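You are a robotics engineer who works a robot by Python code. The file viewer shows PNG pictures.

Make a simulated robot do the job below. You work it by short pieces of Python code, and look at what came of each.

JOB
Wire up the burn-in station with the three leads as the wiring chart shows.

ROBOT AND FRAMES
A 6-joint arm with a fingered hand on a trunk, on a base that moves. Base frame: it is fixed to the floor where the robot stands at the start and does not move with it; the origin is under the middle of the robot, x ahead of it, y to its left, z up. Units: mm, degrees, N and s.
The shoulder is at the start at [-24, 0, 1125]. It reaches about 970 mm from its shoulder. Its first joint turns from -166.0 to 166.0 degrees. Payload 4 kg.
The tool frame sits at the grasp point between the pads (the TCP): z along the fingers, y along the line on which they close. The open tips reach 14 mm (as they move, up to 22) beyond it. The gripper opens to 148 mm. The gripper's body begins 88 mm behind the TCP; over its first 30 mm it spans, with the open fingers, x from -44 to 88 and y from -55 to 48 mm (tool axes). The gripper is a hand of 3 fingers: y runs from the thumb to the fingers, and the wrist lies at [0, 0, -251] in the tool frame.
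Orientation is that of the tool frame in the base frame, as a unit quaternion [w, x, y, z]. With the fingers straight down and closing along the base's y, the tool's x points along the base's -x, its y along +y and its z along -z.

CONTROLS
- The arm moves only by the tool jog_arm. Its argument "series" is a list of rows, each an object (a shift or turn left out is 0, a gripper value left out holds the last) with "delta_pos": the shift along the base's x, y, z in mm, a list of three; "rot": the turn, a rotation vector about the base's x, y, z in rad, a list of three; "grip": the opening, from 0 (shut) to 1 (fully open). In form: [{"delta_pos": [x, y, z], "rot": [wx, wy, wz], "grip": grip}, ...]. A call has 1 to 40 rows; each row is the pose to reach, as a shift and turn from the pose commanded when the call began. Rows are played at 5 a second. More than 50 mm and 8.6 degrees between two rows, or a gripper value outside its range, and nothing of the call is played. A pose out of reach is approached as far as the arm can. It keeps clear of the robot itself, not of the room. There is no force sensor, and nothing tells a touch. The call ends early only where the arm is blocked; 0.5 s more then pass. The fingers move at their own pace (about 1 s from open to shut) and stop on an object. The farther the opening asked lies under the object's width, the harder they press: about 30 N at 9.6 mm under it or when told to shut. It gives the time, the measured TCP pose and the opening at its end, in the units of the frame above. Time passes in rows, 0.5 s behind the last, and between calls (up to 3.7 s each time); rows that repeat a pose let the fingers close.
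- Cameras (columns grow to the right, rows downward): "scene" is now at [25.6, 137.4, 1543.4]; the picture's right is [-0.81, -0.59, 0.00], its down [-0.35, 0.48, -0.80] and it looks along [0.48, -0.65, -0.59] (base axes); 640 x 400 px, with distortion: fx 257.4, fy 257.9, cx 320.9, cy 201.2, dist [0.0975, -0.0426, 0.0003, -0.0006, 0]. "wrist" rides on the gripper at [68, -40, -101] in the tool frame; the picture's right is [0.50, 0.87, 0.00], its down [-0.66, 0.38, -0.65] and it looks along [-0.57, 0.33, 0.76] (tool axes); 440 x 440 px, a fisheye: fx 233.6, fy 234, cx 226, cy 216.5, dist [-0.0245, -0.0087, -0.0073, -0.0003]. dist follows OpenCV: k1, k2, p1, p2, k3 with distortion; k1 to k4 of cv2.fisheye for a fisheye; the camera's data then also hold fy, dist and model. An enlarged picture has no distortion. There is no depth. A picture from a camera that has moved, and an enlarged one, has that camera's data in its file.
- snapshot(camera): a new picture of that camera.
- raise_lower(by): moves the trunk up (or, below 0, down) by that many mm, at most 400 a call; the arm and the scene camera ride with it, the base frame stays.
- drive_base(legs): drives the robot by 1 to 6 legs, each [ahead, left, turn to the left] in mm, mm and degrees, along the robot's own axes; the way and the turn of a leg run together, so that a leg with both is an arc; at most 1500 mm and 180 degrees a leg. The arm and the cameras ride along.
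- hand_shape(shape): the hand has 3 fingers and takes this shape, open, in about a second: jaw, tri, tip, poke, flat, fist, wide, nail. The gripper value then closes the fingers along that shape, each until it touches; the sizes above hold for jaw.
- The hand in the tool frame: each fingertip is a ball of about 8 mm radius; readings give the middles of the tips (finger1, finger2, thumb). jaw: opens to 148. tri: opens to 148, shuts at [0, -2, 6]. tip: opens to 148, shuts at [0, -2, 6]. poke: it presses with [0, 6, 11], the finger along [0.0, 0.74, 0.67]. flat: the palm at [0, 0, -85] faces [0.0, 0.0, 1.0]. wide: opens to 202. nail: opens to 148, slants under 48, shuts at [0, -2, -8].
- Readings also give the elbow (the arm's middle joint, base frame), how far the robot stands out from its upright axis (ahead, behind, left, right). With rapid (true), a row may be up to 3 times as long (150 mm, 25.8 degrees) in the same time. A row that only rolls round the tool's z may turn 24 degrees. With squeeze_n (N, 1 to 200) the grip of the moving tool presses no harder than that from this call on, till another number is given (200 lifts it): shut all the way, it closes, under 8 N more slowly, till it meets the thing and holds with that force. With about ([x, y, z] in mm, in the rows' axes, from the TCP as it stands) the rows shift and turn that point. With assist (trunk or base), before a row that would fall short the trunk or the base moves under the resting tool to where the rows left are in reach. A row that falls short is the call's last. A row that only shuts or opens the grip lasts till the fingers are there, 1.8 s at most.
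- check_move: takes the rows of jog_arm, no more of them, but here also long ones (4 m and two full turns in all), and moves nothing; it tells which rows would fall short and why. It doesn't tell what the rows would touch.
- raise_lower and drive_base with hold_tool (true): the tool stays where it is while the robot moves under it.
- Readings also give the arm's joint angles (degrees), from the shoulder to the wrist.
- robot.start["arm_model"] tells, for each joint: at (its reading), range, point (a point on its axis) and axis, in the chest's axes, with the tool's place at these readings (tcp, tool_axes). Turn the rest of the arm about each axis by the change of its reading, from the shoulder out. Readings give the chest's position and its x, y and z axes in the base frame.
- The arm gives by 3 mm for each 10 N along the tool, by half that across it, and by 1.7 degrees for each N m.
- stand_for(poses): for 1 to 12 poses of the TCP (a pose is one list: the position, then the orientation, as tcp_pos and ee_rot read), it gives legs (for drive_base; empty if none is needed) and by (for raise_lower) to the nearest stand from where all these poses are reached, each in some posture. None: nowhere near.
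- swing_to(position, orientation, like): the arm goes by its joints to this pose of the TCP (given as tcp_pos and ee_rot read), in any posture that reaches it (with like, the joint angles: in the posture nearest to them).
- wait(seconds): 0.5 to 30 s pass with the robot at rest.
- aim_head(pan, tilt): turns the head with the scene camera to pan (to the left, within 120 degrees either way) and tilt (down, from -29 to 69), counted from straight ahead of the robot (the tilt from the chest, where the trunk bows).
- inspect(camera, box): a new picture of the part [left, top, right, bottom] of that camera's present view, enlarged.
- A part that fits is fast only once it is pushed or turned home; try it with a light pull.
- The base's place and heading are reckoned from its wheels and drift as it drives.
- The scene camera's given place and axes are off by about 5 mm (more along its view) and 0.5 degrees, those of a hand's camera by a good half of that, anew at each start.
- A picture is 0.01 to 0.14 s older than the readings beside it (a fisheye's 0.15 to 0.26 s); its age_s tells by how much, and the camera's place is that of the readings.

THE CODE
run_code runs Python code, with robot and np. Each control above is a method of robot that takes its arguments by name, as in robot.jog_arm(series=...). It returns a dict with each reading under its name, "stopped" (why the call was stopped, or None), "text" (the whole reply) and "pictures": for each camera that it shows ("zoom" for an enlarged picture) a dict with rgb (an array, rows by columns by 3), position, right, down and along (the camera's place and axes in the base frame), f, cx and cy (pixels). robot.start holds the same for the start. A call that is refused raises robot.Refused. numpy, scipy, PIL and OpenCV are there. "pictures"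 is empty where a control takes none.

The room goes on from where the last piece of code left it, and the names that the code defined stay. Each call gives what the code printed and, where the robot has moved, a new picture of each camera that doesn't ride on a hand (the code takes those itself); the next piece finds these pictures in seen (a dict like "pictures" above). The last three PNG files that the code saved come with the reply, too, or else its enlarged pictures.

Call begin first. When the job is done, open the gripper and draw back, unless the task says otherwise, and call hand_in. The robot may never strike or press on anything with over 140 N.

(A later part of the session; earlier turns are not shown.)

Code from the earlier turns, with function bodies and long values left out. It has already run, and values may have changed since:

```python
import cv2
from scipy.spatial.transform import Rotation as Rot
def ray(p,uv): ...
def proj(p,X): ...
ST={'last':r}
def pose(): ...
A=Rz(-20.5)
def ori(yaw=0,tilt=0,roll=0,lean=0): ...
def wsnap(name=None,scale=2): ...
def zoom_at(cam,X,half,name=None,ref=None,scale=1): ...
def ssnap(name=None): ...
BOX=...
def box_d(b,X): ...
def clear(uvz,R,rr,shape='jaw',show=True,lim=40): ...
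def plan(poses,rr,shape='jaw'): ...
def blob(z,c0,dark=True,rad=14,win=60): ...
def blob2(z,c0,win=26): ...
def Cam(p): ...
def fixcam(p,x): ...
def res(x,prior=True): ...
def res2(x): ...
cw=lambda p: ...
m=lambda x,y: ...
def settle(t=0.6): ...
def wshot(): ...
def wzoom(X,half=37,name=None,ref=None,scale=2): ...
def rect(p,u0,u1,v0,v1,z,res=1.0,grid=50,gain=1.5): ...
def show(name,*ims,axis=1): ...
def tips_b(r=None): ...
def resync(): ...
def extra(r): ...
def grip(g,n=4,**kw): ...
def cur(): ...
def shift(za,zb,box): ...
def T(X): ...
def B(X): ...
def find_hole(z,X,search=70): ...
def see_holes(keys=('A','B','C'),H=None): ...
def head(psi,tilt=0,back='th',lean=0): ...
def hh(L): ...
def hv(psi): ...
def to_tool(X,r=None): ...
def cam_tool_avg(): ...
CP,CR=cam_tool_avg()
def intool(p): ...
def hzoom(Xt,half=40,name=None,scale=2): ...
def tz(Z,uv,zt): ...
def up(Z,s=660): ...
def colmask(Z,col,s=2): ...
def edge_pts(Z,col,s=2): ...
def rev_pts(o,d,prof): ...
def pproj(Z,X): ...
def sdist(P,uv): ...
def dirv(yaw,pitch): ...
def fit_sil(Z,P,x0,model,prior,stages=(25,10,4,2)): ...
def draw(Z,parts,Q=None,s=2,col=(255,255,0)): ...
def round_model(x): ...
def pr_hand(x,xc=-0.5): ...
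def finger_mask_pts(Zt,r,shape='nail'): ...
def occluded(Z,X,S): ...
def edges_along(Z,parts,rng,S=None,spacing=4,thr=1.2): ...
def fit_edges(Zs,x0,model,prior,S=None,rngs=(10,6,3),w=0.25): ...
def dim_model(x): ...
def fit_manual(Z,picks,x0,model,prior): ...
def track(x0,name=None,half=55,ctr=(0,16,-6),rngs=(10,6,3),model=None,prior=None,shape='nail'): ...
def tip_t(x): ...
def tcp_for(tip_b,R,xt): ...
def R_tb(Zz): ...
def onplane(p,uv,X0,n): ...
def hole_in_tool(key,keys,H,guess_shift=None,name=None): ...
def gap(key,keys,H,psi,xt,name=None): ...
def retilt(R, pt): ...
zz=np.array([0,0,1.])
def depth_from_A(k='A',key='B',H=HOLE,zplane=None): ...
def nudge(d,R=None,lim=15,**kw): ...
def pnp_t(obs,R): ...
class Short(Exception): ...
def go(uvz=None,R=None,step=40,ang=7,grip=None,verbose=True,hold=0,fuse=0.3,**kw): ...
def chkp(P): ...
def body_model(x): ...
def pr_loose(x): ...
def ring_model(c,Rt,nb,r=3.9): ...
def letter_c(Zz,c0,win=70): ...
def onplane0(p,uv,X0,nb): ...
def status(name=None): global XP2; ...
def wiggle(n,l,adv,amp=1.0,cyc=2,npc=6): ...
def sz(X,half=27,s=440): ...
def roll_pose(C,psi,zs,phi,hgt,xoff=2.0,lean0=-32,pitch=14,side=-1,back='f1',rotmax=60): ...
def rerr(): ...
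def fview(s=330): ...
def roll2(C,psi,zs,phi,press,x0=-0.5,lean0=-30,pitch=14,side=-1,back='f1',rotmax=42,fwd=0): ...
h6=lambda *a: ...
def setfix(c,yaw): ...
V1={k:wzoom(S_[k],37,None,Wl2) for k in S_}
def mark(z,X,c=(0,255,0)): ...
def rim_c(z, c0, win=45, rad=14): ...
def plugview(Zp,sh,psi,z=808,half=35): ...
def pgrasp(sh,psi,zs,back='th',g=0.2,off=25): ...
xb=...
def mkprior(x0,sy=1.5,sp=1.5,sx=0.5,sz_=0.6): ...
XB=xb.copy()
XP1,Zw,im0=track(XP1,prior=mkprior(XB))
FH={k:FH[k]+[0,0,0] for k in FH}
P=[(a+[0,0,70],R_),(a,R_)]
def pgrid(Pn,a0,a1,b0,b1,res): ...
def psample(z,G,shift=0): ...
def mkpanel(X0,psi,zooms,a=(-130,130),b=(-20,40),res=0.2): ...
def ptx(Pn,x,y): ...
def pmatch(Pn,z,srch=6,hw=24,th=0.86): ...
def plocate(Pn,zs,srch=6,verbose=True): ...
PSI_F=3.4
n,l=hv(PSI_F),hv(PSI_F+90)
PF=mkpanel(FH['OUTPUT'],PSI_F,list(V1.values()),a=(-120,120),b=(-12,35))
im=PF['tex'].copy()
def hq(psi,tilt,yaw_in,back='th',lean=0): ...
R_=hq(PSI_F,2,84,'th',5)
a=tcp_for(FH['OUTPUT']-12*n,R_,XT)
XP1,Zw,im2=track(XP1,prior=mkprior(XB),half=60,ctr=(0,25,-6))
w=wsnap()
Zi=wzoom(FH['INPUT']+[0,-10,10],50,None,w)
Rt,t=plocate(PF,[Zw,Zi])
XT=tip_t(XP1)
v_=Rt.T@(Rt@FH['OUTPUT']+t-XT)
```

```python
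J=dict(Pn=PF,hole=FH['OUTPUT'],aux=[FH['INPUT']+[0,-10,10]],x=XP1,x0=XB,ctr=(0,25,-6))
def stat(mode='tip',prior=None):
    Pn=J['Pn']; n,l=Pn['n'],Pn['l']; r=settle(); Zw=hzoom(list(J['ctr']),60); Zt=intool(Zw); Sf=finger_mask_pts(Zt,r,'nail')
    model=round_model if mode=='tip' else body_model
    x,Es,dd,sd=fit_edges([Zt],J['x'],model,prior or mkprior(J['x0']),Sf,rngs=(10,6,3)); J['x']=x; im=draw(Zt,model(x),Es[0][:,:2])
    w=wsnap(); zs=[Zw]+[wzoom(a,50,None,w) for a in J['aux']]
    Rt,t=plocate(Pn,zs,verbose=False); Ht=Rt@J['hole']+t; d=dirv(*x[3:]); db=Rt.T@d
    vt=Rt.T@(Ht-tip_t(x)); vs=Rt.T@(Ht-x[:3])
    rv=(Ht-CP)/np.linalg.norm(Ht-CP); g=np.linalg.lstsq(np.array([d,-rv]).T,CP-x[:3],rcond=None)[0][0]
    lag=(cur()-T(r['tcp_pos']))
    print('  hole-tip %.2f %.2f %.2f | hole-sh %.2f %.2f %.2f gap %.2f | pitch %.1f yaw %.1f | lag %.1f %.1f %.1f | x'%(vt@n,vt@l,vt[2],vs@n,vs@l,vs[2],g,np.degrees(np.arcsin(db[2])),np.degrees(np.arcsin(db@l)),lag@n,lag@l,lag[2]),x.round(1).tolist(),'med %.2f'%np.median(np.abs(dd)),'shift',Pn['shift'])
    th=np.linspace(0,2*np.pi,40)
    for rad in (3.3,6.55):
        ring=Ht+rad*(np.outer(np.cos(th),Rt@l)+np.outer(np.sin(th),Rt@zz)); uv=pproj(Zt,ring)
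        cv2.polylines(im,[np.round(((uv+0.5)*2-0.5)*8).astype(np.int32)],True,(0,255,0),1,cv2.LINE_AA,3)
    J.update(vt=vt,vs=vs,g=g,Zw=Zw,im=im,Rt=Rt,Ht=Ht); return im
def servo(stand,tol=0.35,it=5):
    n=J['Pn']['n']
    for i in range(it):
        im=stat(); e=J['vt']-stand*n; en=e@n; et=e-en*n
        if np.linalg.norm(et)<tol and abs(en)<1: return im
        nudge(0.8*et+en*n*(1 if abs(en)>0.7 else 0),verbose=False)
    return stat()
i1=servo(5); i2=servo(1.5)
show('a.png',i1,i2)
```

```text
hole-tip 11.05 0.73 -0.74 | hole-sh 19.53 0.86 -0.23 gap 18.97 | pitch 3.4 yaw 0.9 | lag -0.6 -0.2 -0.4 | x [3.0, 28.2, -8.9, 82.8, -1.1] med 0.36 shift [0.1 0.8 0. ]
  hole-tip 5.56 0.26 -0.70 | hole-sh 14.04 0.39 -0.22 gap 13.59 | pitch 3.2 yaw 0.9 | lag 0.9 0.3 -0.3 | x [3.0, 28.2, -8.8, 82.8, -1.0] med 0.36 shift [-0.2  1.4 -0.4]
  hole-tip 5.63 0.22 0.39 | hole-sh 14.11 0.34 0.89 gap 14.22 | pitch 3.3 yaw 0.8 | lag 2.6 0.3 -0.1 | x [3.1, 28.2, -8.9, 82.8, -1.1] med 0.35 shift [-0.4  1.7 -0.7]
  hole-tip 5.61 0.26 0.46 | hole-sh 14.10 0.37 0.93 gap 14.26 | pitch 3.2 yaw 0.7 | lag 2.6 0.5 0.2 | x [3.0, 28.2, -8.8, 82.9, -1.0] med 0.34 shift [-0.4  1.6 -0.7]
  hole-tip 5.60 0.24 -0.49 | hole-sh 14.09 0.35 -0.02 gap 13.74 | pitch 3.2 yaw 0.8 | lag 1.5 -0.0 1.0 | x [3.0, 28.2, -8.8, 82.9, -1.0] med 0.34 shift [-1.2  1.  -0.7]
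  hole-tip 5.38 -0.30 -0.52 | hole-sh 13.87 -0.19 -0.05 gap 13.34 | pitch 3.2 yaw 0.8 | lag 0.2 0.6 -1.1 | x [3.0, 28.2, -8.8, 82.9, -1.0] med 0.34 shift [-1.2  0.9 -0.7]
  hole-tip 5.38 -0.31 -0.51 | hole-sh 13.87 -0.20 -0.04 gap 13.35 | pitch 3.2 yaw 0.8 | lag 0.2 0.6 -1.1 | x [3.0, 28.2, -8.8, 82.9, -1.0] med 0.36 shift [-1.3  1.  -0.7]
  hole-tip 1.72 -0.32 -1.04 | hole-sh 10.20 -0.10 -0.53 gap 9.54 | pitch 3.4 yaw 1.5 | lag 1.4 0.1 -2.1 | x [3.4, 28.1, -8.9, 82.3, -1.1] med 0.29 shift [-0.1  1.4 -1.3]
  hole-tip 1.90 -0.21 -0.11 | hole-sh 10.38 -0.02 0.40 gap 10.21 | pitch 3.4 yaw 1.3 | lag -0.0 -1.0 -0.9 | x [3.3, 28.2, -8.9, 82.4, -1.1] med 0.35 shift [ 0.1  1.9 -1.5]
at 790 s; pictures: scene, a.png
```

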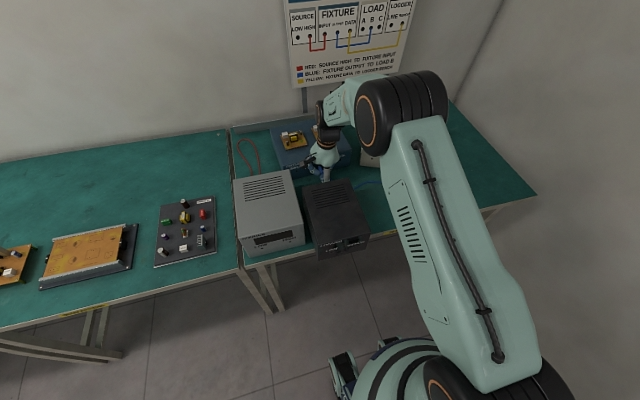

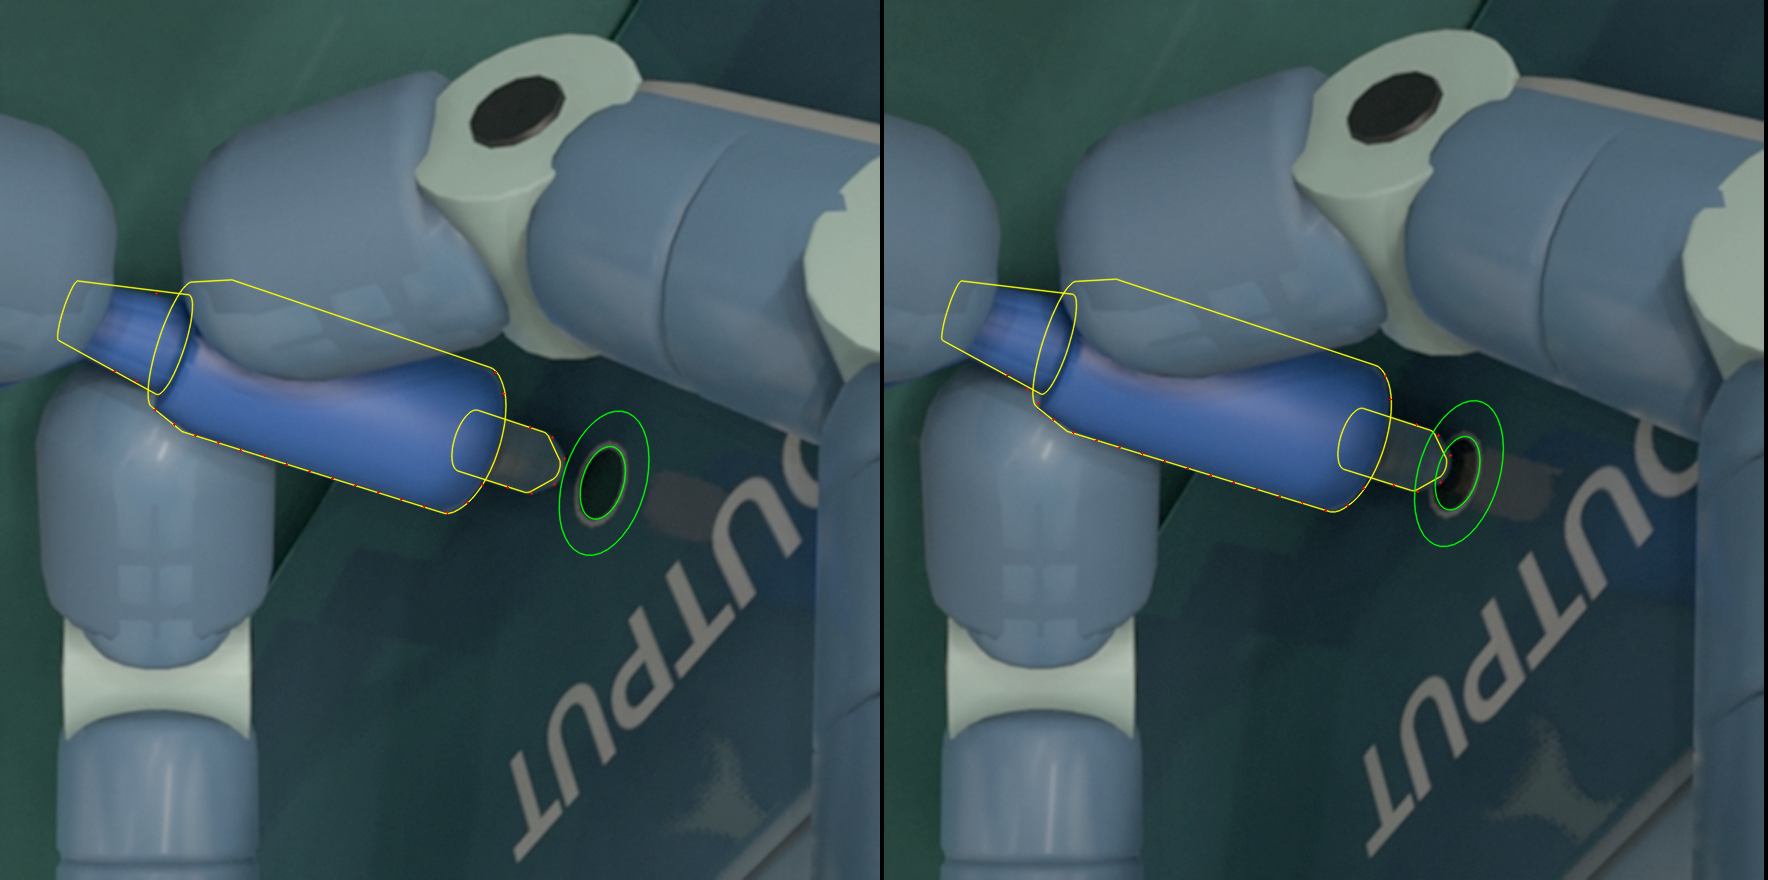

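```python
BOX['fixture'].update(c=(FH['OUTPUT']+100*n)[:2].tolist(),yaw=PSI_F)
XT=tip_t(J['x'])
for lean in (5,12,20,28):
    for tilt,dep in ((1,4),(8,6),(14,8.5)):
        R0_=hq(PSI_F,0,83.5,'th',lean); pinch=FH['OUTPUT']+(dep-31.2)*n
        R_=Rot.from_rotvec(-np.radians(tilt)*(A.T@R0_)[:,0]@A.T).as_matrix()@R0_
        a=pinch-(A.T@R_)@np.array([0.2,5.5,-8.5]); print(lean,tilt,((A.T@R_)[:,2]).round(2),end=' '); clear(a,R_,13,'nail',lim=20)
```

```text
5 1 [ 0.   0.1 -1. ] {'fixture': (-7.0, 'f1.0')}
5 8 [ 0.1  0.1 -1. ] {'fixture': (-4.5, 'f1.0')}
5 14 [ 0.2  0.1 -1. ] {'source': (18.8, 'cam'), 'fixture': (-2.8, 'f1.0')}
12 1 [ 0.   0.2 -1. ] {'fixture': (-4.7, 'f1.0')}
12 8 [ 0.1  0.2 -1. ] {'fixture': (-3.0, 'f1.1')}
12 14 [ 0.2  0.2 -0.9] {'fixture': (-2.5, 'f1.1')}
20 1 [-0.   0.3 -0.9] {'fixture': (-4.1, 'f1.1')}
20 8 [ 0.1  0.3 -0.9] {'fixture': (-2.4, 'f1.1')}
20 14 [ 0.2  0.3 -0.9] {'fixture': (-1.5, 'f1.1')}
28 1 [-0.   0.5 -0.9] {'fixture': (-2.8, 'f1.1')}
28 8 [ 0.1  0.5 -0.9] {'fixture': (-1.0, 'f1.1')}
28 14 [ 0.2  0.4 -0.9] {'fixture': (-1.3, 'f1.1')}
at 790 s; pictures: none, as the robot has not moved
```

```python
def turn_about(R_,pt,d=(0,0,0),**kw):
    a=retilt(R_,np.array(pt,float))+np.array(d,float); kw.setdefault('ang',1.5); kw.setdefault('verbose',False)
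    return nudge(a-cur(),R_,**kw)
turn_about(hq(PSI_F,2,88,'th',8),XT,-1.5*n)
i1=servo(2,it=3); nudge(J['vt']+2.0*n-(J['vt']-(J['vt']@n)*n)*0.3,verbose=False); i2=stat()
wiggle(n,l,2.0,0.7); i3=stat('body',mkprior(J['x0'],4,4))
show('a.png',*[cv2.resize(i,(640,640)) for i in (i1,i2,i3)])
```

```text
hole-tip 2.61 -0.22 0.53 | hole-sh 11.05 0.55 1.13 gap 11.14 | pitch 4.1 yaw 5.2 | lag 0.8 0.7 0.2 | x [3.2, 28.2, -8.9, 82.5, -1.1] med 0.32 shift [-1.8  1.4 -0.9]
  hole-tip 2.57 -0.19 0.59 | hole-sh 11.01 0.57 1.18 gap 11.15 | pitch 3.9 yaw 5.1 | lag 0.8 0.6 0.6 | x [3.2, 28.3, -8.8, 82.6, -1.0] med 0.35 shift [-1.8  1.4 -0.9]
  hole-tip 2.67 -0.22 -0.37 | hole-sh 11.12 0.54 0.21 gap 10.73 | pitch 3.9 yaw 5.1 | lag 0.3 -0.4 0.7 | x [3.2, 28.2, -8.9, 82.5, -1.1] med 0.34 shift [-1.5  2.4 -0.2]
  hole-tip 3.03 0.69 -0.37 | hole-sh 11.48 1.44 0.23 gap 11.39 | pitch 4.1 yaw 5.1 | lag 1.2 1.1 -1.3 | x [3.2, 28.2, -8.9, 82.5, -1.2] med 0.33 shift [-0.4  1.2 -0.9]
  hole-tip -0.82 0.38 0.29 | hole-sh 7.62 1.03 0.97 gap 8.01 | pitch 4.6 yaw 4.4 | lag 1.4 -0.0 0.3 | x [2.9, 28.4, -9.2, 83.2, -1.7] med 0.31 shift [-0.5  1.   0. ]
err [-3.6 -0.2 -0.1]
  hole-tip -1.86 0.45 0.36 | hole-sh 6.59 1.15 1.02 gap 7.09 | pitch 4.4 yaw 4.7 | lag 3.6 -0.2 0.2 | x [2.9, 27.7, -9.0, 83.2, -1.6] med 0.22 shift [-1.7  1.2  0. ]
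at 800 s; pictures: scene, a.png
```

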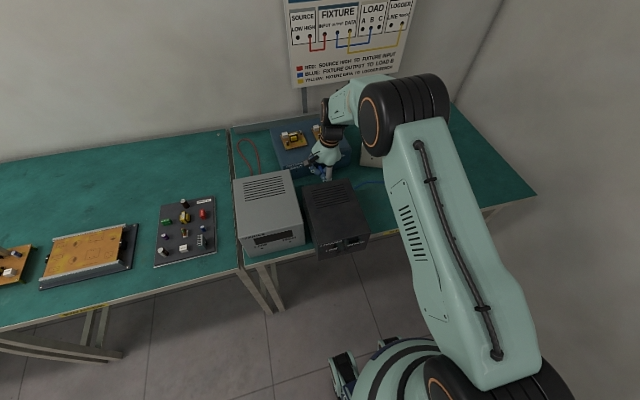

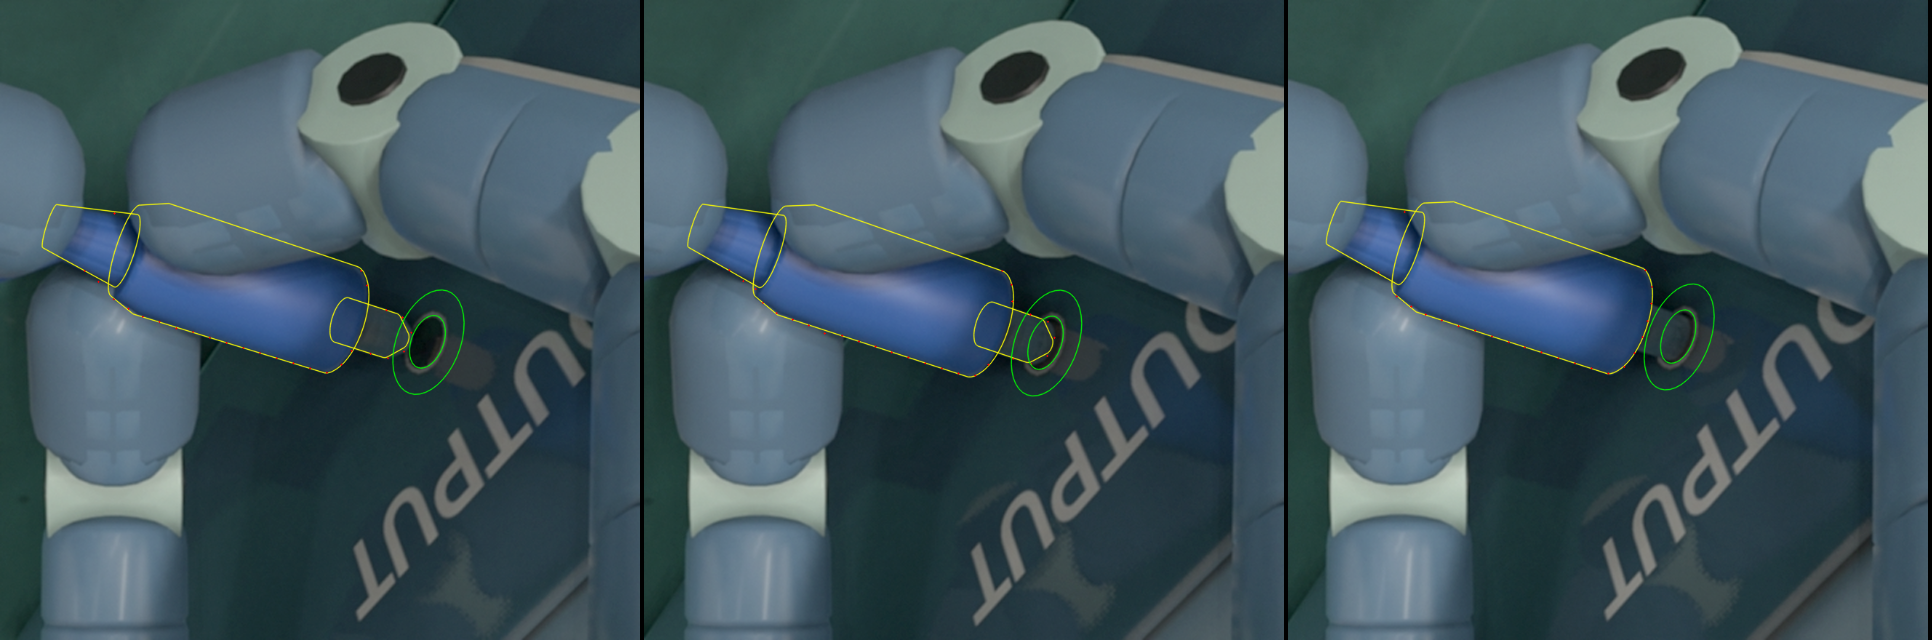

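```python
r=settle(); print(r['fingertips'],rerr()); p_,Rm=pose(); clear(T(p_)-PF['shift'],Rm,13,'nail')
Zk=hzoom([45,27,-40],60); Sx=ssnap(); Zs=zoom_at('scene',FH['OUTPUT']+[-20,0,20],30,None,Sx)
PINP=np.array([0.2,5.5,-8.6])
turn_about(hq(PSI_F,5,88.5,'th',8),PINP,[0,0.5,0.3]); i1=stat('body',mkprior(J['x'],3,3)); print(ST['last']['fingertips'])
show('a.png',up(Zk,600),up(Zs,800),cv2.resize(i1,(600,600)))
```

```text
[[10.4, 2.4, -9.3], [-10.6, 4.6, -9.4], [0.3, -13.9, -8.1]] 0.12192558193521186
{'source': (37.4, 'cam'), 'logger': (33.5, 'th.0'), 'fixture': (-0.9, 'f1.0'), 'table': (30.0, 'f2.2')}
  hole-tip -1.89 -0.06 -0.59 | hole-sh 6.52 0.70 0.43 gap 6.43 | pitch 6.9 yaw 5.1 | lag 2.1 0.9 -1.0 | x [2.9, 27.4, -8.6, 83.0, -1.0] med 0.20 shift [-0.2  0.9 -0.5]
[[10.6, 4.0, -8.7], [-12.3, 5.5, -7.8], [0.3, -13.9, -8.1]]
at 802 s; pictures: scene
```

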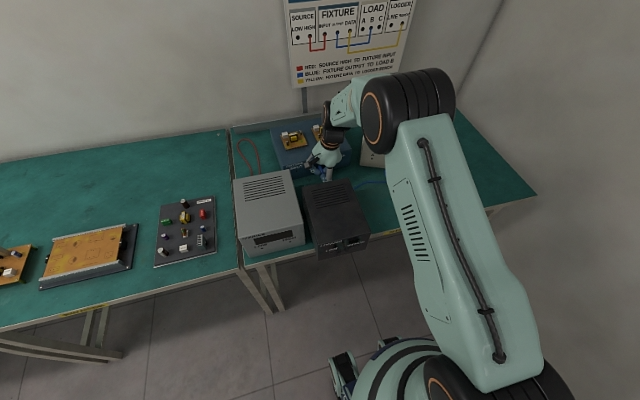

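```python
show('k1.png',up(Zk,600),up(Zs,800)); show('k2.png',i1,(255*np.clip(up(J['Zw'],880)/255*2,0,1)**0.8).astype(np.uint8))
```

```text
at 802 s; pictures: k1.png, k2.png
```

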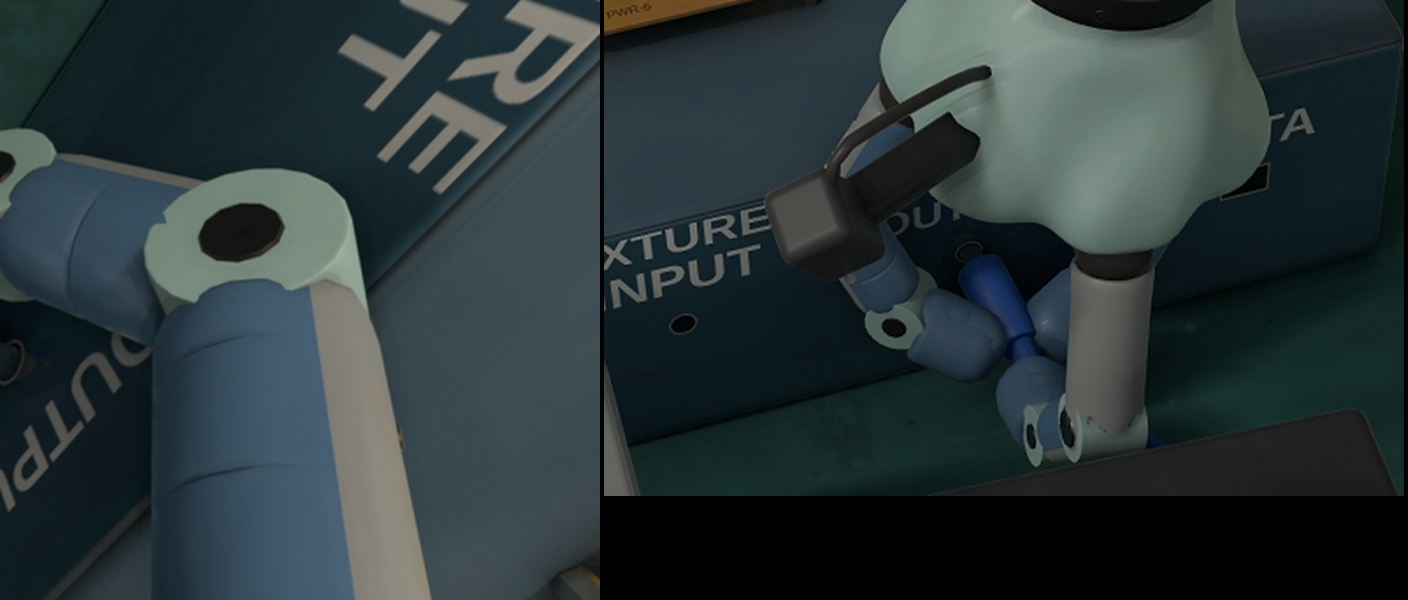

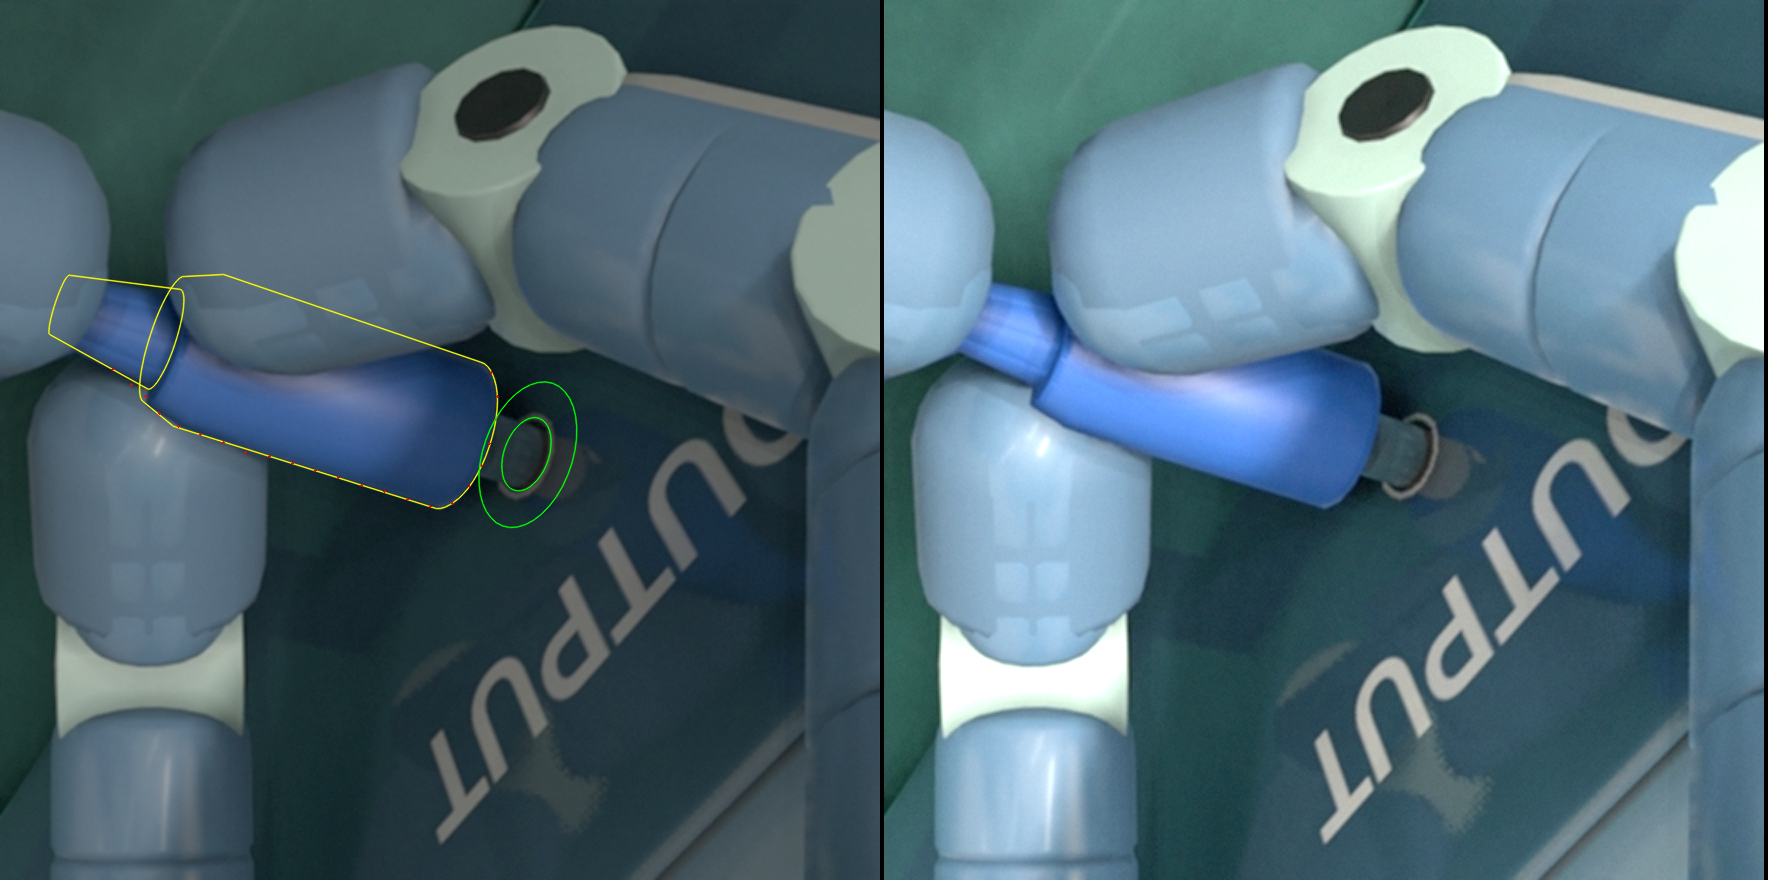

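```python
def pinch_err():
    # where the pinch is, relative to the socket's axis (l, z): what must be added to bring it onto the axis
    x=J['x']; d=dirv(*x[3:]); pin=x[:3]+d*(5.5-x[1])/d[1]; v=J['Rt'].T@(J['Ht']-pin); n=J['Pn']['n']; return v-(v@n)*n
ims=[]
for tilt,yi,adv in ((8,90,1.5),(11,90,1.5)):
    pe=pinch_err(); print('pinch err',pe)
    turn_about(hq(PSI_F,tilt,yi,'th',8),PINP,np.clip(0.45*pe,-1.8,1.8)+0.5*n); wiggle(n,l,adv,1.0); ims.append(stat('body',mkprior(J['x'],3,4))); print(ST['last']['fingertips'])
show('k1.png',*ims)
```

```text
pinch err [-0.2  2.7  3.1]
err [-3.5 -1.   0.8]
  hole-tip -2.34 -0.69 -1.57 | hole-sh 6.08 -0.14 -0.51 gap 5.19 | pitch 7.2 yaw 3.8 | lag 3.6 0.7 -0.7 | x [1.5, 26.6, -7.5, 86.1, 1.2] med 0.22 shift [-1.4  0.8 -1.2]
[[9.9, 4.6, -9.6], [-12.3, 5.5, -7.8], [-0.2, -14.1, -8.7]]
pinch err [-0.1  1.2  2.1]
err [-3.6 -1.2 -0.6]
  hole-tip -4.19 -2.27 -3.46 | hole-sh 4.16 -1.45 -2.08 gap 1.85 | pitch 9.3 yaw 5.6 | lag 3.7 1.0 0.6 | x [2.3, 27.3, -7.0, 84.7, 2.4] med 0.38 shift [-0.9  1.3  0.1]
[[9.9, 3.7, -9.3], [-12.0, 4.4, -7.8], [-0.2, -14.1, -8.7]]
at 810 s; pictures: scene, k1.png
```

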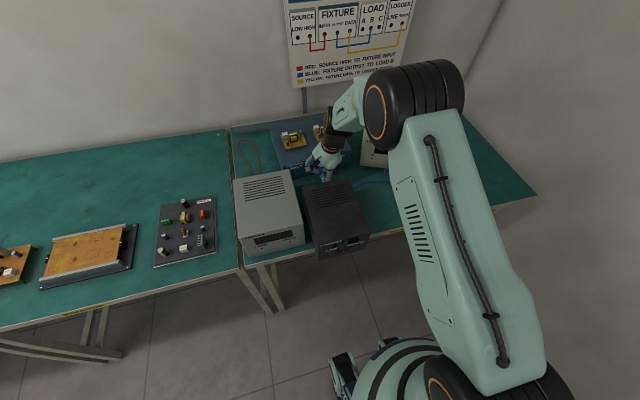

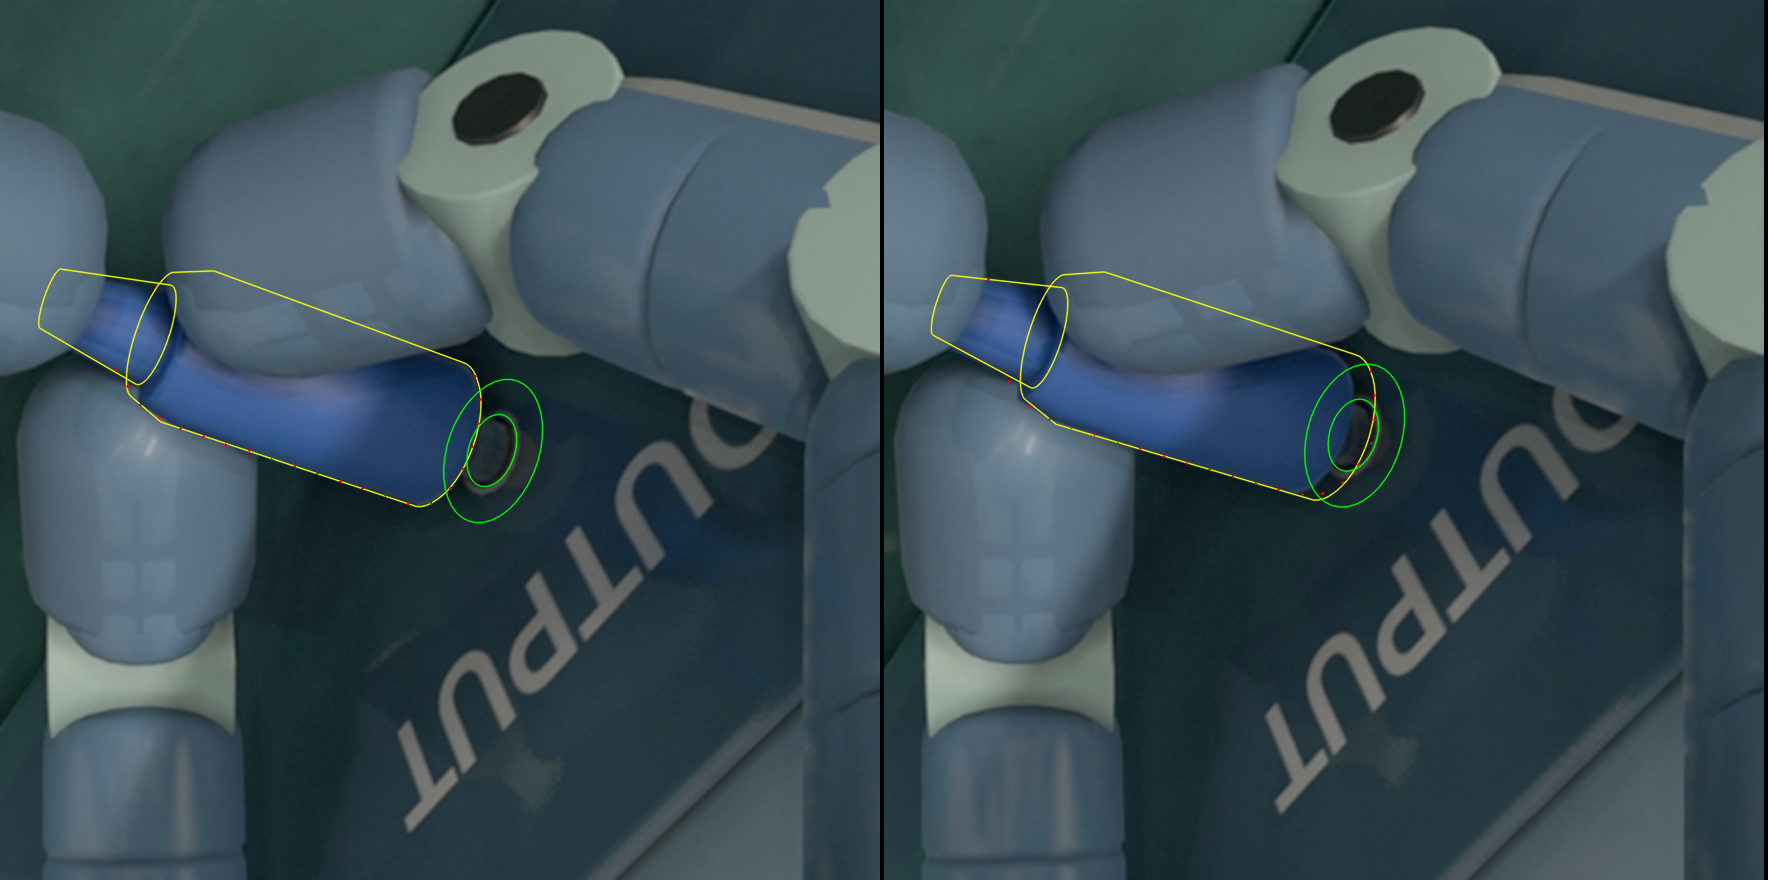

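```python
def chroma(Z,col):
    f=Z['rgb'].astype(np.float32); s=f.sum(2)+20
    c={'b':(f[...,2]-0.8*f[...,1]-0.2*f[...,0])/s,'r':(f[...,0]-f[...,1])/s,'y':(0.6*f[...,0]+0.4*f[...,1]-f[...,2])/s}[col]
    q=dict(Z); q['rgb']=np.repeat(np.clip(60+500*c,0,255).astype(np.uint8)[...,None],3,2); return q
def stat2(show_=True):
    Pn=J['Pn']; n,l=Pn['n'],Pn['l']; r=settle(); Zw=hzoom(list(J['ctr']),60); Zt=intool(Zw); Sf=finger_mask_pts(Zt,r,'nail')
    w=wsnap(); zs=[Zw]+[wzoom(a,50,None,w) for a in J['aux']]
    Rt,t=plocate(Pn,zs,verbose=False); Ht=Rt@J['hole']+t; ft=np.array(r['fingertips']); fl=J.get('fl',(0,1)); pc=(ft[fl[0]]+ft[fl[1]])/2
    def pr(x):
        d=dirv(x[3],x[4]); o=np.array(x[:3]); a=(Ht-o)-((Ht-o)@d)*d; b=(pc-o)-((pc-o)@d)*d
        return np.r_[a/0.4,b[:2]/1.0,b[2]/2.0]
    x,Es,dd,sd=fit_edges([chroma(Zt,J['col'])],J['x'],body_model,pr,Sf,rngs=(16,8,4,3)); J['x']=x
    Zd=dict(Zt); Zd['rgb']=(255*np.clip(Zt['rgb']/255*1.6,0,1)**0.8).astype(np.uint8); im=draw(Zd,body_model(x),Es[0][:,:2])
    d=dirv(*x[3:]); db=Rt.T@d; vs=Rt.T@(Ht-x[:3]); g=vs@n; lag=(cur()-T(r['tcp_pos']))
    print('  gap %.2f | pitch %.1f yaw %.1f | lag %.1f %.1f %.1f | x'%(g,np.degrees(np.arcsin(db[2])),np.degrees(np.arcsin(db@l)),lag@n,lag@l,lag[2]),x.round(1).tolist(),'med %.2f'%np.median(np.abs(dd)),'tips',ft.tolist())
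    th=np.linspace(0,2*np.pi,40); ring=Ht+6.55*(np.outer(np.cos(th),Rt@l)+np.outer(np.sin(th),Rt@zz)); uv=pproj(Zt,ring)
    cv2.polylines(im,[np.round(((uv+0.5)*2-0.5)*8).astype(np.int32)],True,(0,255,0),1,cv2.LINE_AA,3)
    J.update(vs=vs,g=g,Zw=Zw,im=im,Rt=Rt,Ht=Ht,lag=lag,db=db); return im
J['col']='b'; J['x']=np.array([1.5,25.5,-7.5,86,1.])
i1=stat2(); show('k1.png',i1,up(chroma(J['Zw'],'b'),880)); print(pinch_err()); p_,Rm=pose(); clear(T(p_)-PF['shift'],Rm,13,'nail')
```

```text
  gap 4.23 | pitch 6.5 yaw 2.3 | lag 3.7 1.0 0.6 | x [-0.0, 26.7, -5.1, 88.3, 4.8] med 0.40 tips [[9.9, 3.7, -9.3], [-12.0, 4.4, -7.8], [-0.2, -14.1, -8.7]]
[-0.1  1.4  2.6]
{'source': (36.9, 'cam'), 'logger': (25.1, 'cam'), 'fixture': (1.1, 'f2.0'), 'table': (30.2, 'th.2')}
at 811 s; pictures: scene, k1.png
```

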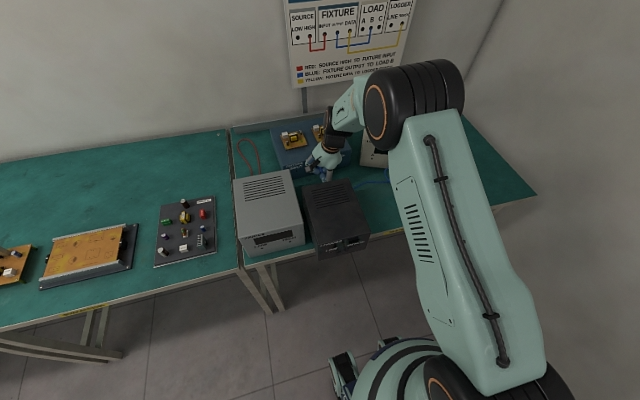

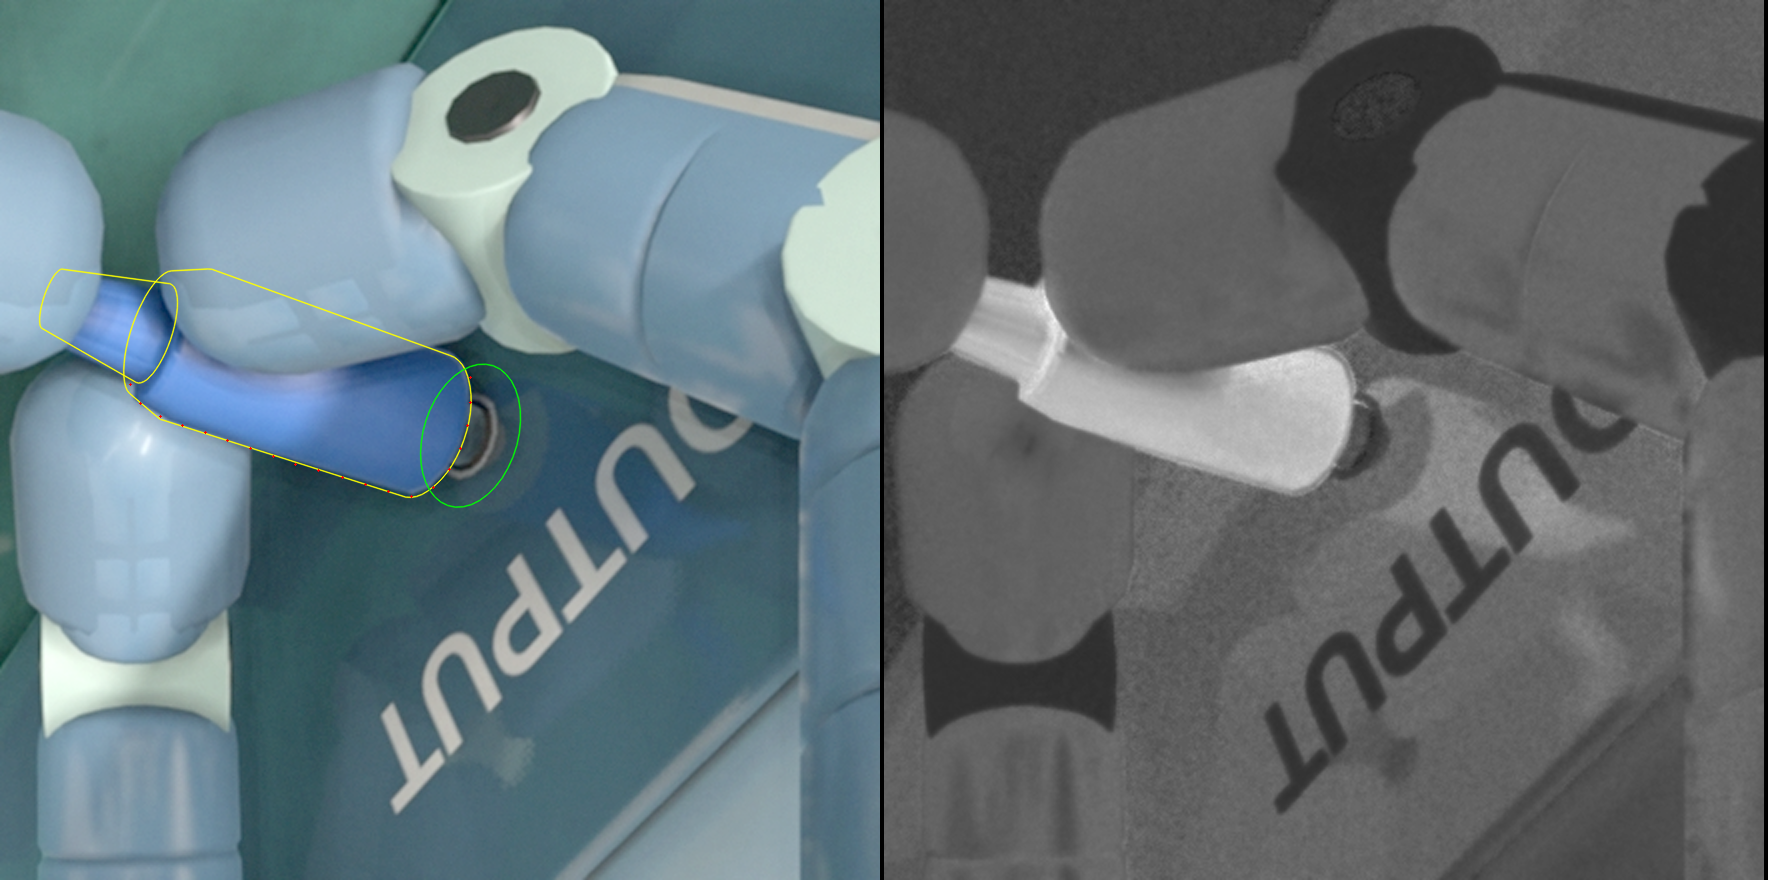

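```python
ims=[]
for tilt,adv in ((13.5,1.0),(15.5,1.2)):
    pe=pinch_err(); print('pinch err',pe)
    turn_about(hq(PSI_F,tilt,90,'th',5),PINP,np.clip(0.8*pe,-2.2,2.2)); wiggle(n,l,adv if J['lag']@n<4.5 else 0,1.2); ims.append(stat2())
show('k1.png',*ims);p_,Rm=pose(); clear(T(p_)-PF['shift'],Rm,13,'nail')
```

```text
pinch err [-0.1  1.4  2.6]
err [-3.1  0.1 -0.5]
  gap 3.24 | pitch 2.5 yaw -0.7 | lag 3.1 -0.3 0.4 | x [-1.3, 26.3, -2.6, 91.6, 10.9] med 0.49 tips [[9.9, 3.7, -9.3], [-12.0, 4.4, -7.8], [-0.2, -14.1, -8.7]]
pinch err [-0.   0.1  0.8]
err [-3.8 -0.2 -1.6]
  gap 1.21 | pitch 0.8 yaw -0.7 | lag 3.8 -0.0 1.6 | x [-1.4, 26.3, -1.1, 92.0, 14.4] med 0.39 tips [[9.9, 3.7, -9.3], [-12.0, 4.4, -7.8], [-0.2, -14.1, -8.7]]
{'source': (28.5, 'cam'), 'logger': (16.7, 'cam'), 'fixture': (1.6, 'f2.0'), 'table': (30.6, 'th.1')}
at 819 s; pictures: scene, k1.png
```

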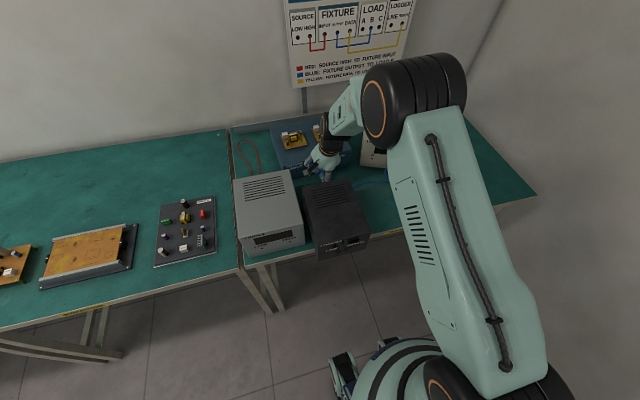

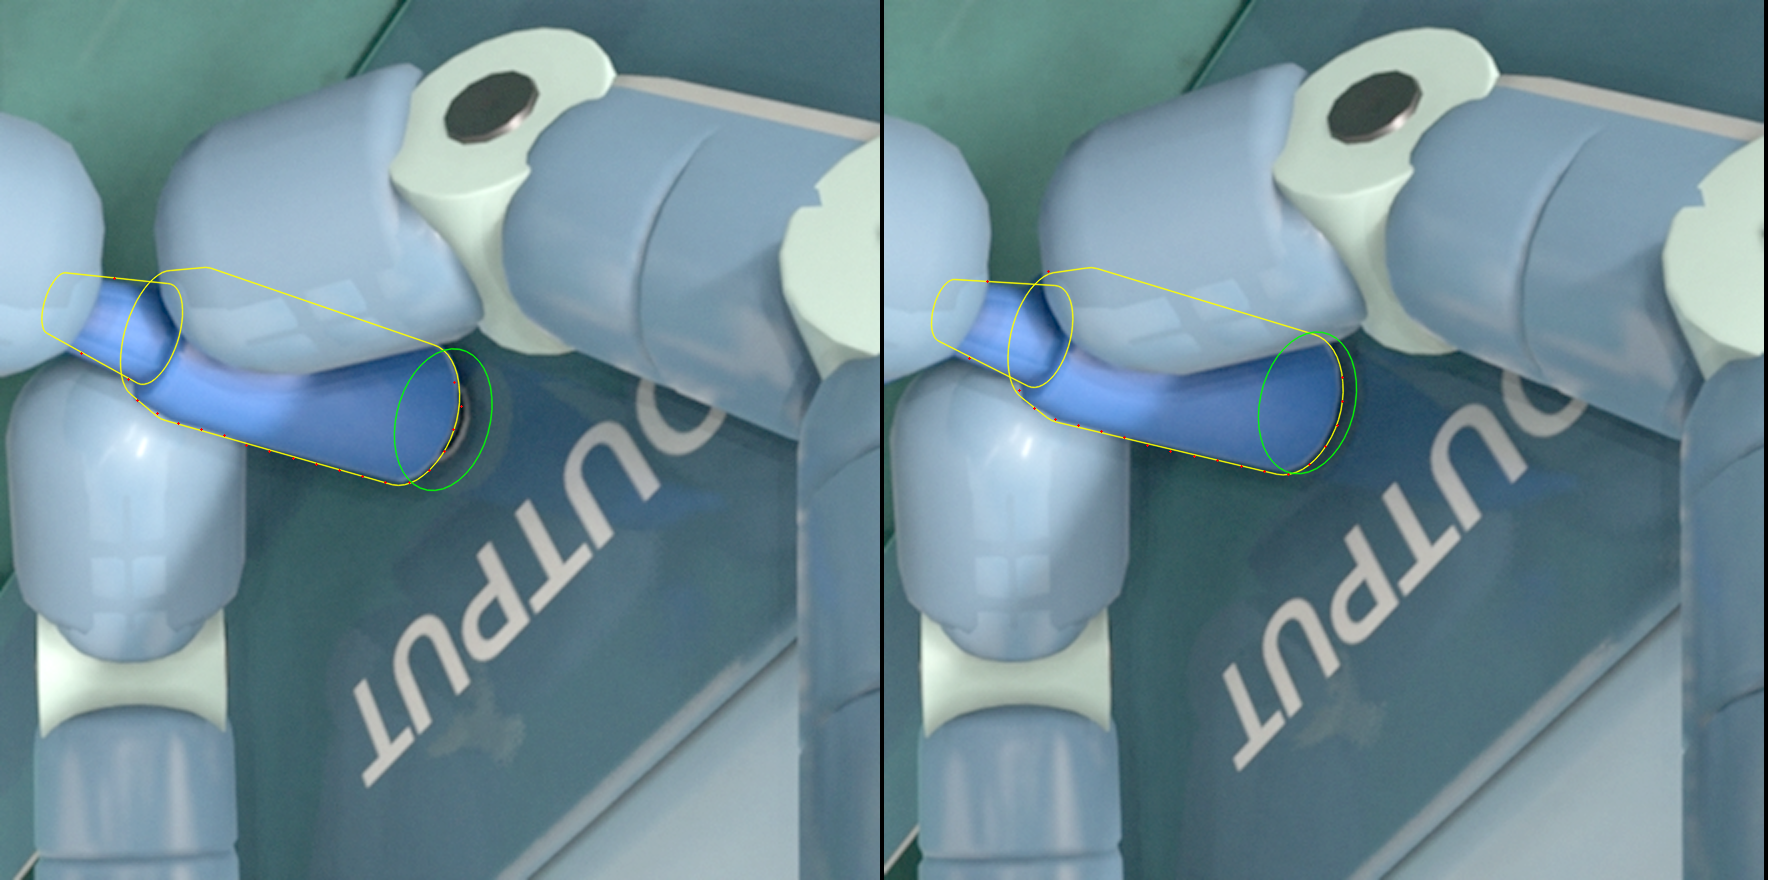

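```python
ims=[]
turn_about(hq(PSI_F,17,90,'th',4),PINP,[0,0,0])
for i in range(3):
    g0=J['g']; wiggle(n,l,float(np.clip(5.0-J['lag']@n,0,1.5)),1.1); ims.append(stat2())
    if J['g']<0.3 and g0-J['g']<0.15: break
show('k1.png',*[cv2.resize(i,(640,640)) for i in ims]);p_,Rm=pose(); clear(T(p_)-PF['shift'],Rm,13,'nail')
```

```text
err [-4.3 -1.  -0.8]
  gap 0.84 | pitch 0.0 yaw 1.2 | lag 4.4 0.6 0.8 | x [-0.6, 25.5, -0.3, 90.2, 16.7] med 0.50 tips [[9.9, 3.7, -9.3], [-12.4, 4.5, -7.9], [-0.2, -14.1, -8.7]]
err [-3.3 -0.2 -0.3]
  gap 0.24 | pitch 0.3 yaw -0.3 | lag 3.4 0.0 0.3 | x [-1.3, 25.6, -0.5, 91.7, 16.5] med 0.43 tips [[9.9, 3.7, -9.3], [-12.4, 4.5, -7.9], [-0.2, -14.1, -8.7]]
err [-4.6 -0.2 -0.1]
  gap 0.16 | pitch -0.9 yaw -1.2 | lag 4.6 -0.1 0.1 | x [-1.4, 25.3, -0.4, 92.7, 17.5] med 0.54 tips [[9.9, 3.7, -9.3], [-11.9, 2.4, -7.6], [-0.2, -14.1, -8.7]]
{'source': (24.9, 'cam'), 'logger': (15.5, 'cam'), 'fixture': (0.1, 'f2.0'), 'table': (30.9, 'th.1')}
at 830 s; pictures: scene, k1.png
```

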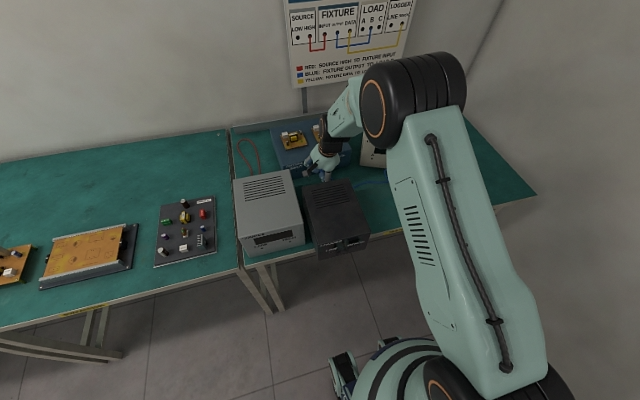

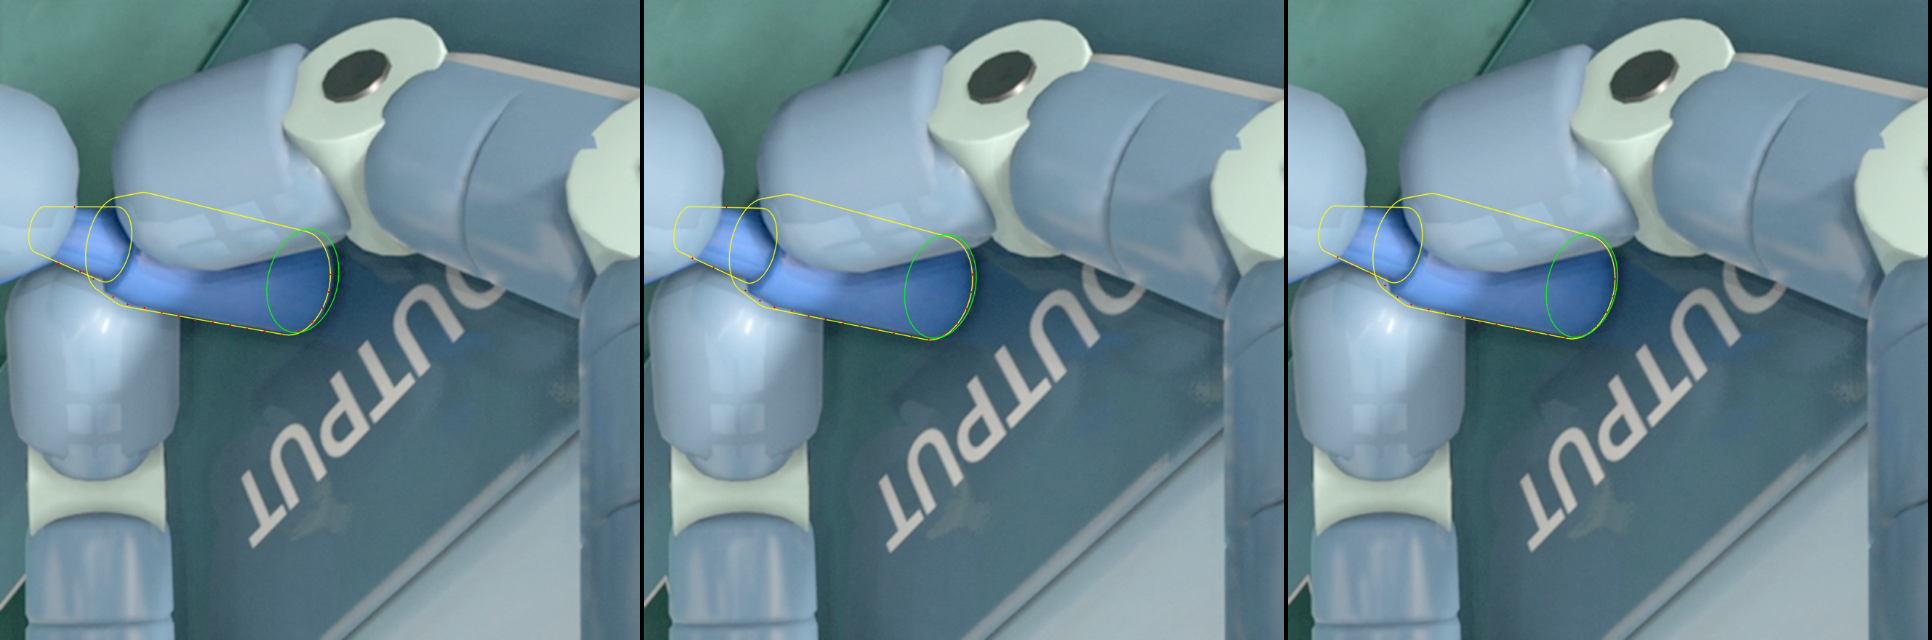

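```python
nudge(-5.6*n,verbose=False,step=1.0); i1=stat2()
nudge((-(J['lag']@n))*n*0.8,verbose=False)
grip(0.16,4); i2=hzoom([0,20,-6],60); tz=(A.T@ST['cR'])[:,2]
go(cur()-25*tz,None,step=5,fuse=0); go(cur()+[0,0,75],None,step=15)
go((600,-130,1000),ori(20,5,-30),grip=0.8); w=wshot(); Zc=wzoom(FH['OUTPUT']-12*n,37,None,w)
show('k1.png',cv2.resize(i1,(640,640)),up(i2,640)); show('k2.png',up(w,700),up(Zc,700))
```

```text
gap -0.16 | pitch -0.1 yaw -0.1 | lag 1.2 -0.7 1.2 | x [-1.6, 26.7, 0.4, 91.7, 17.0] med 0.43 tips [[9.8, 4.6, -8.1], [-12.2, 3.2, -7.1], [0.6, -13.0, -9.0]]
w 25.3 [[18.4, 10.3, -8.0], [-16.4, 10.4, -7.5], [0.5, -20.4, -7.8]] tcp [673.8 -89.2 839.6]
t 835.9 tcp [665.2 -92.3 862.5] err [-1.3 -0.7 -0.1] [-0.2  0.   0.2] w 25.3 j [-1, 42, 90, 10, 24, -12]
t 837.3 tcp [666.5 -91.4 938. ] err [-0.   0.2  0.4] [-0.2  0.   0.2] w 25.3 j [-1, 35, 89, 8, 32, -9]
t 839.9 tcp [ 601.  -131.4 1000.6] err [ 1.  -1.4  0.6] [ 0.1 -0.1  0.1] w 117.0 j [2, 27, 90, 3, 51, -83]
at 840 s; pictures: scene, k1.png, k2.png
```

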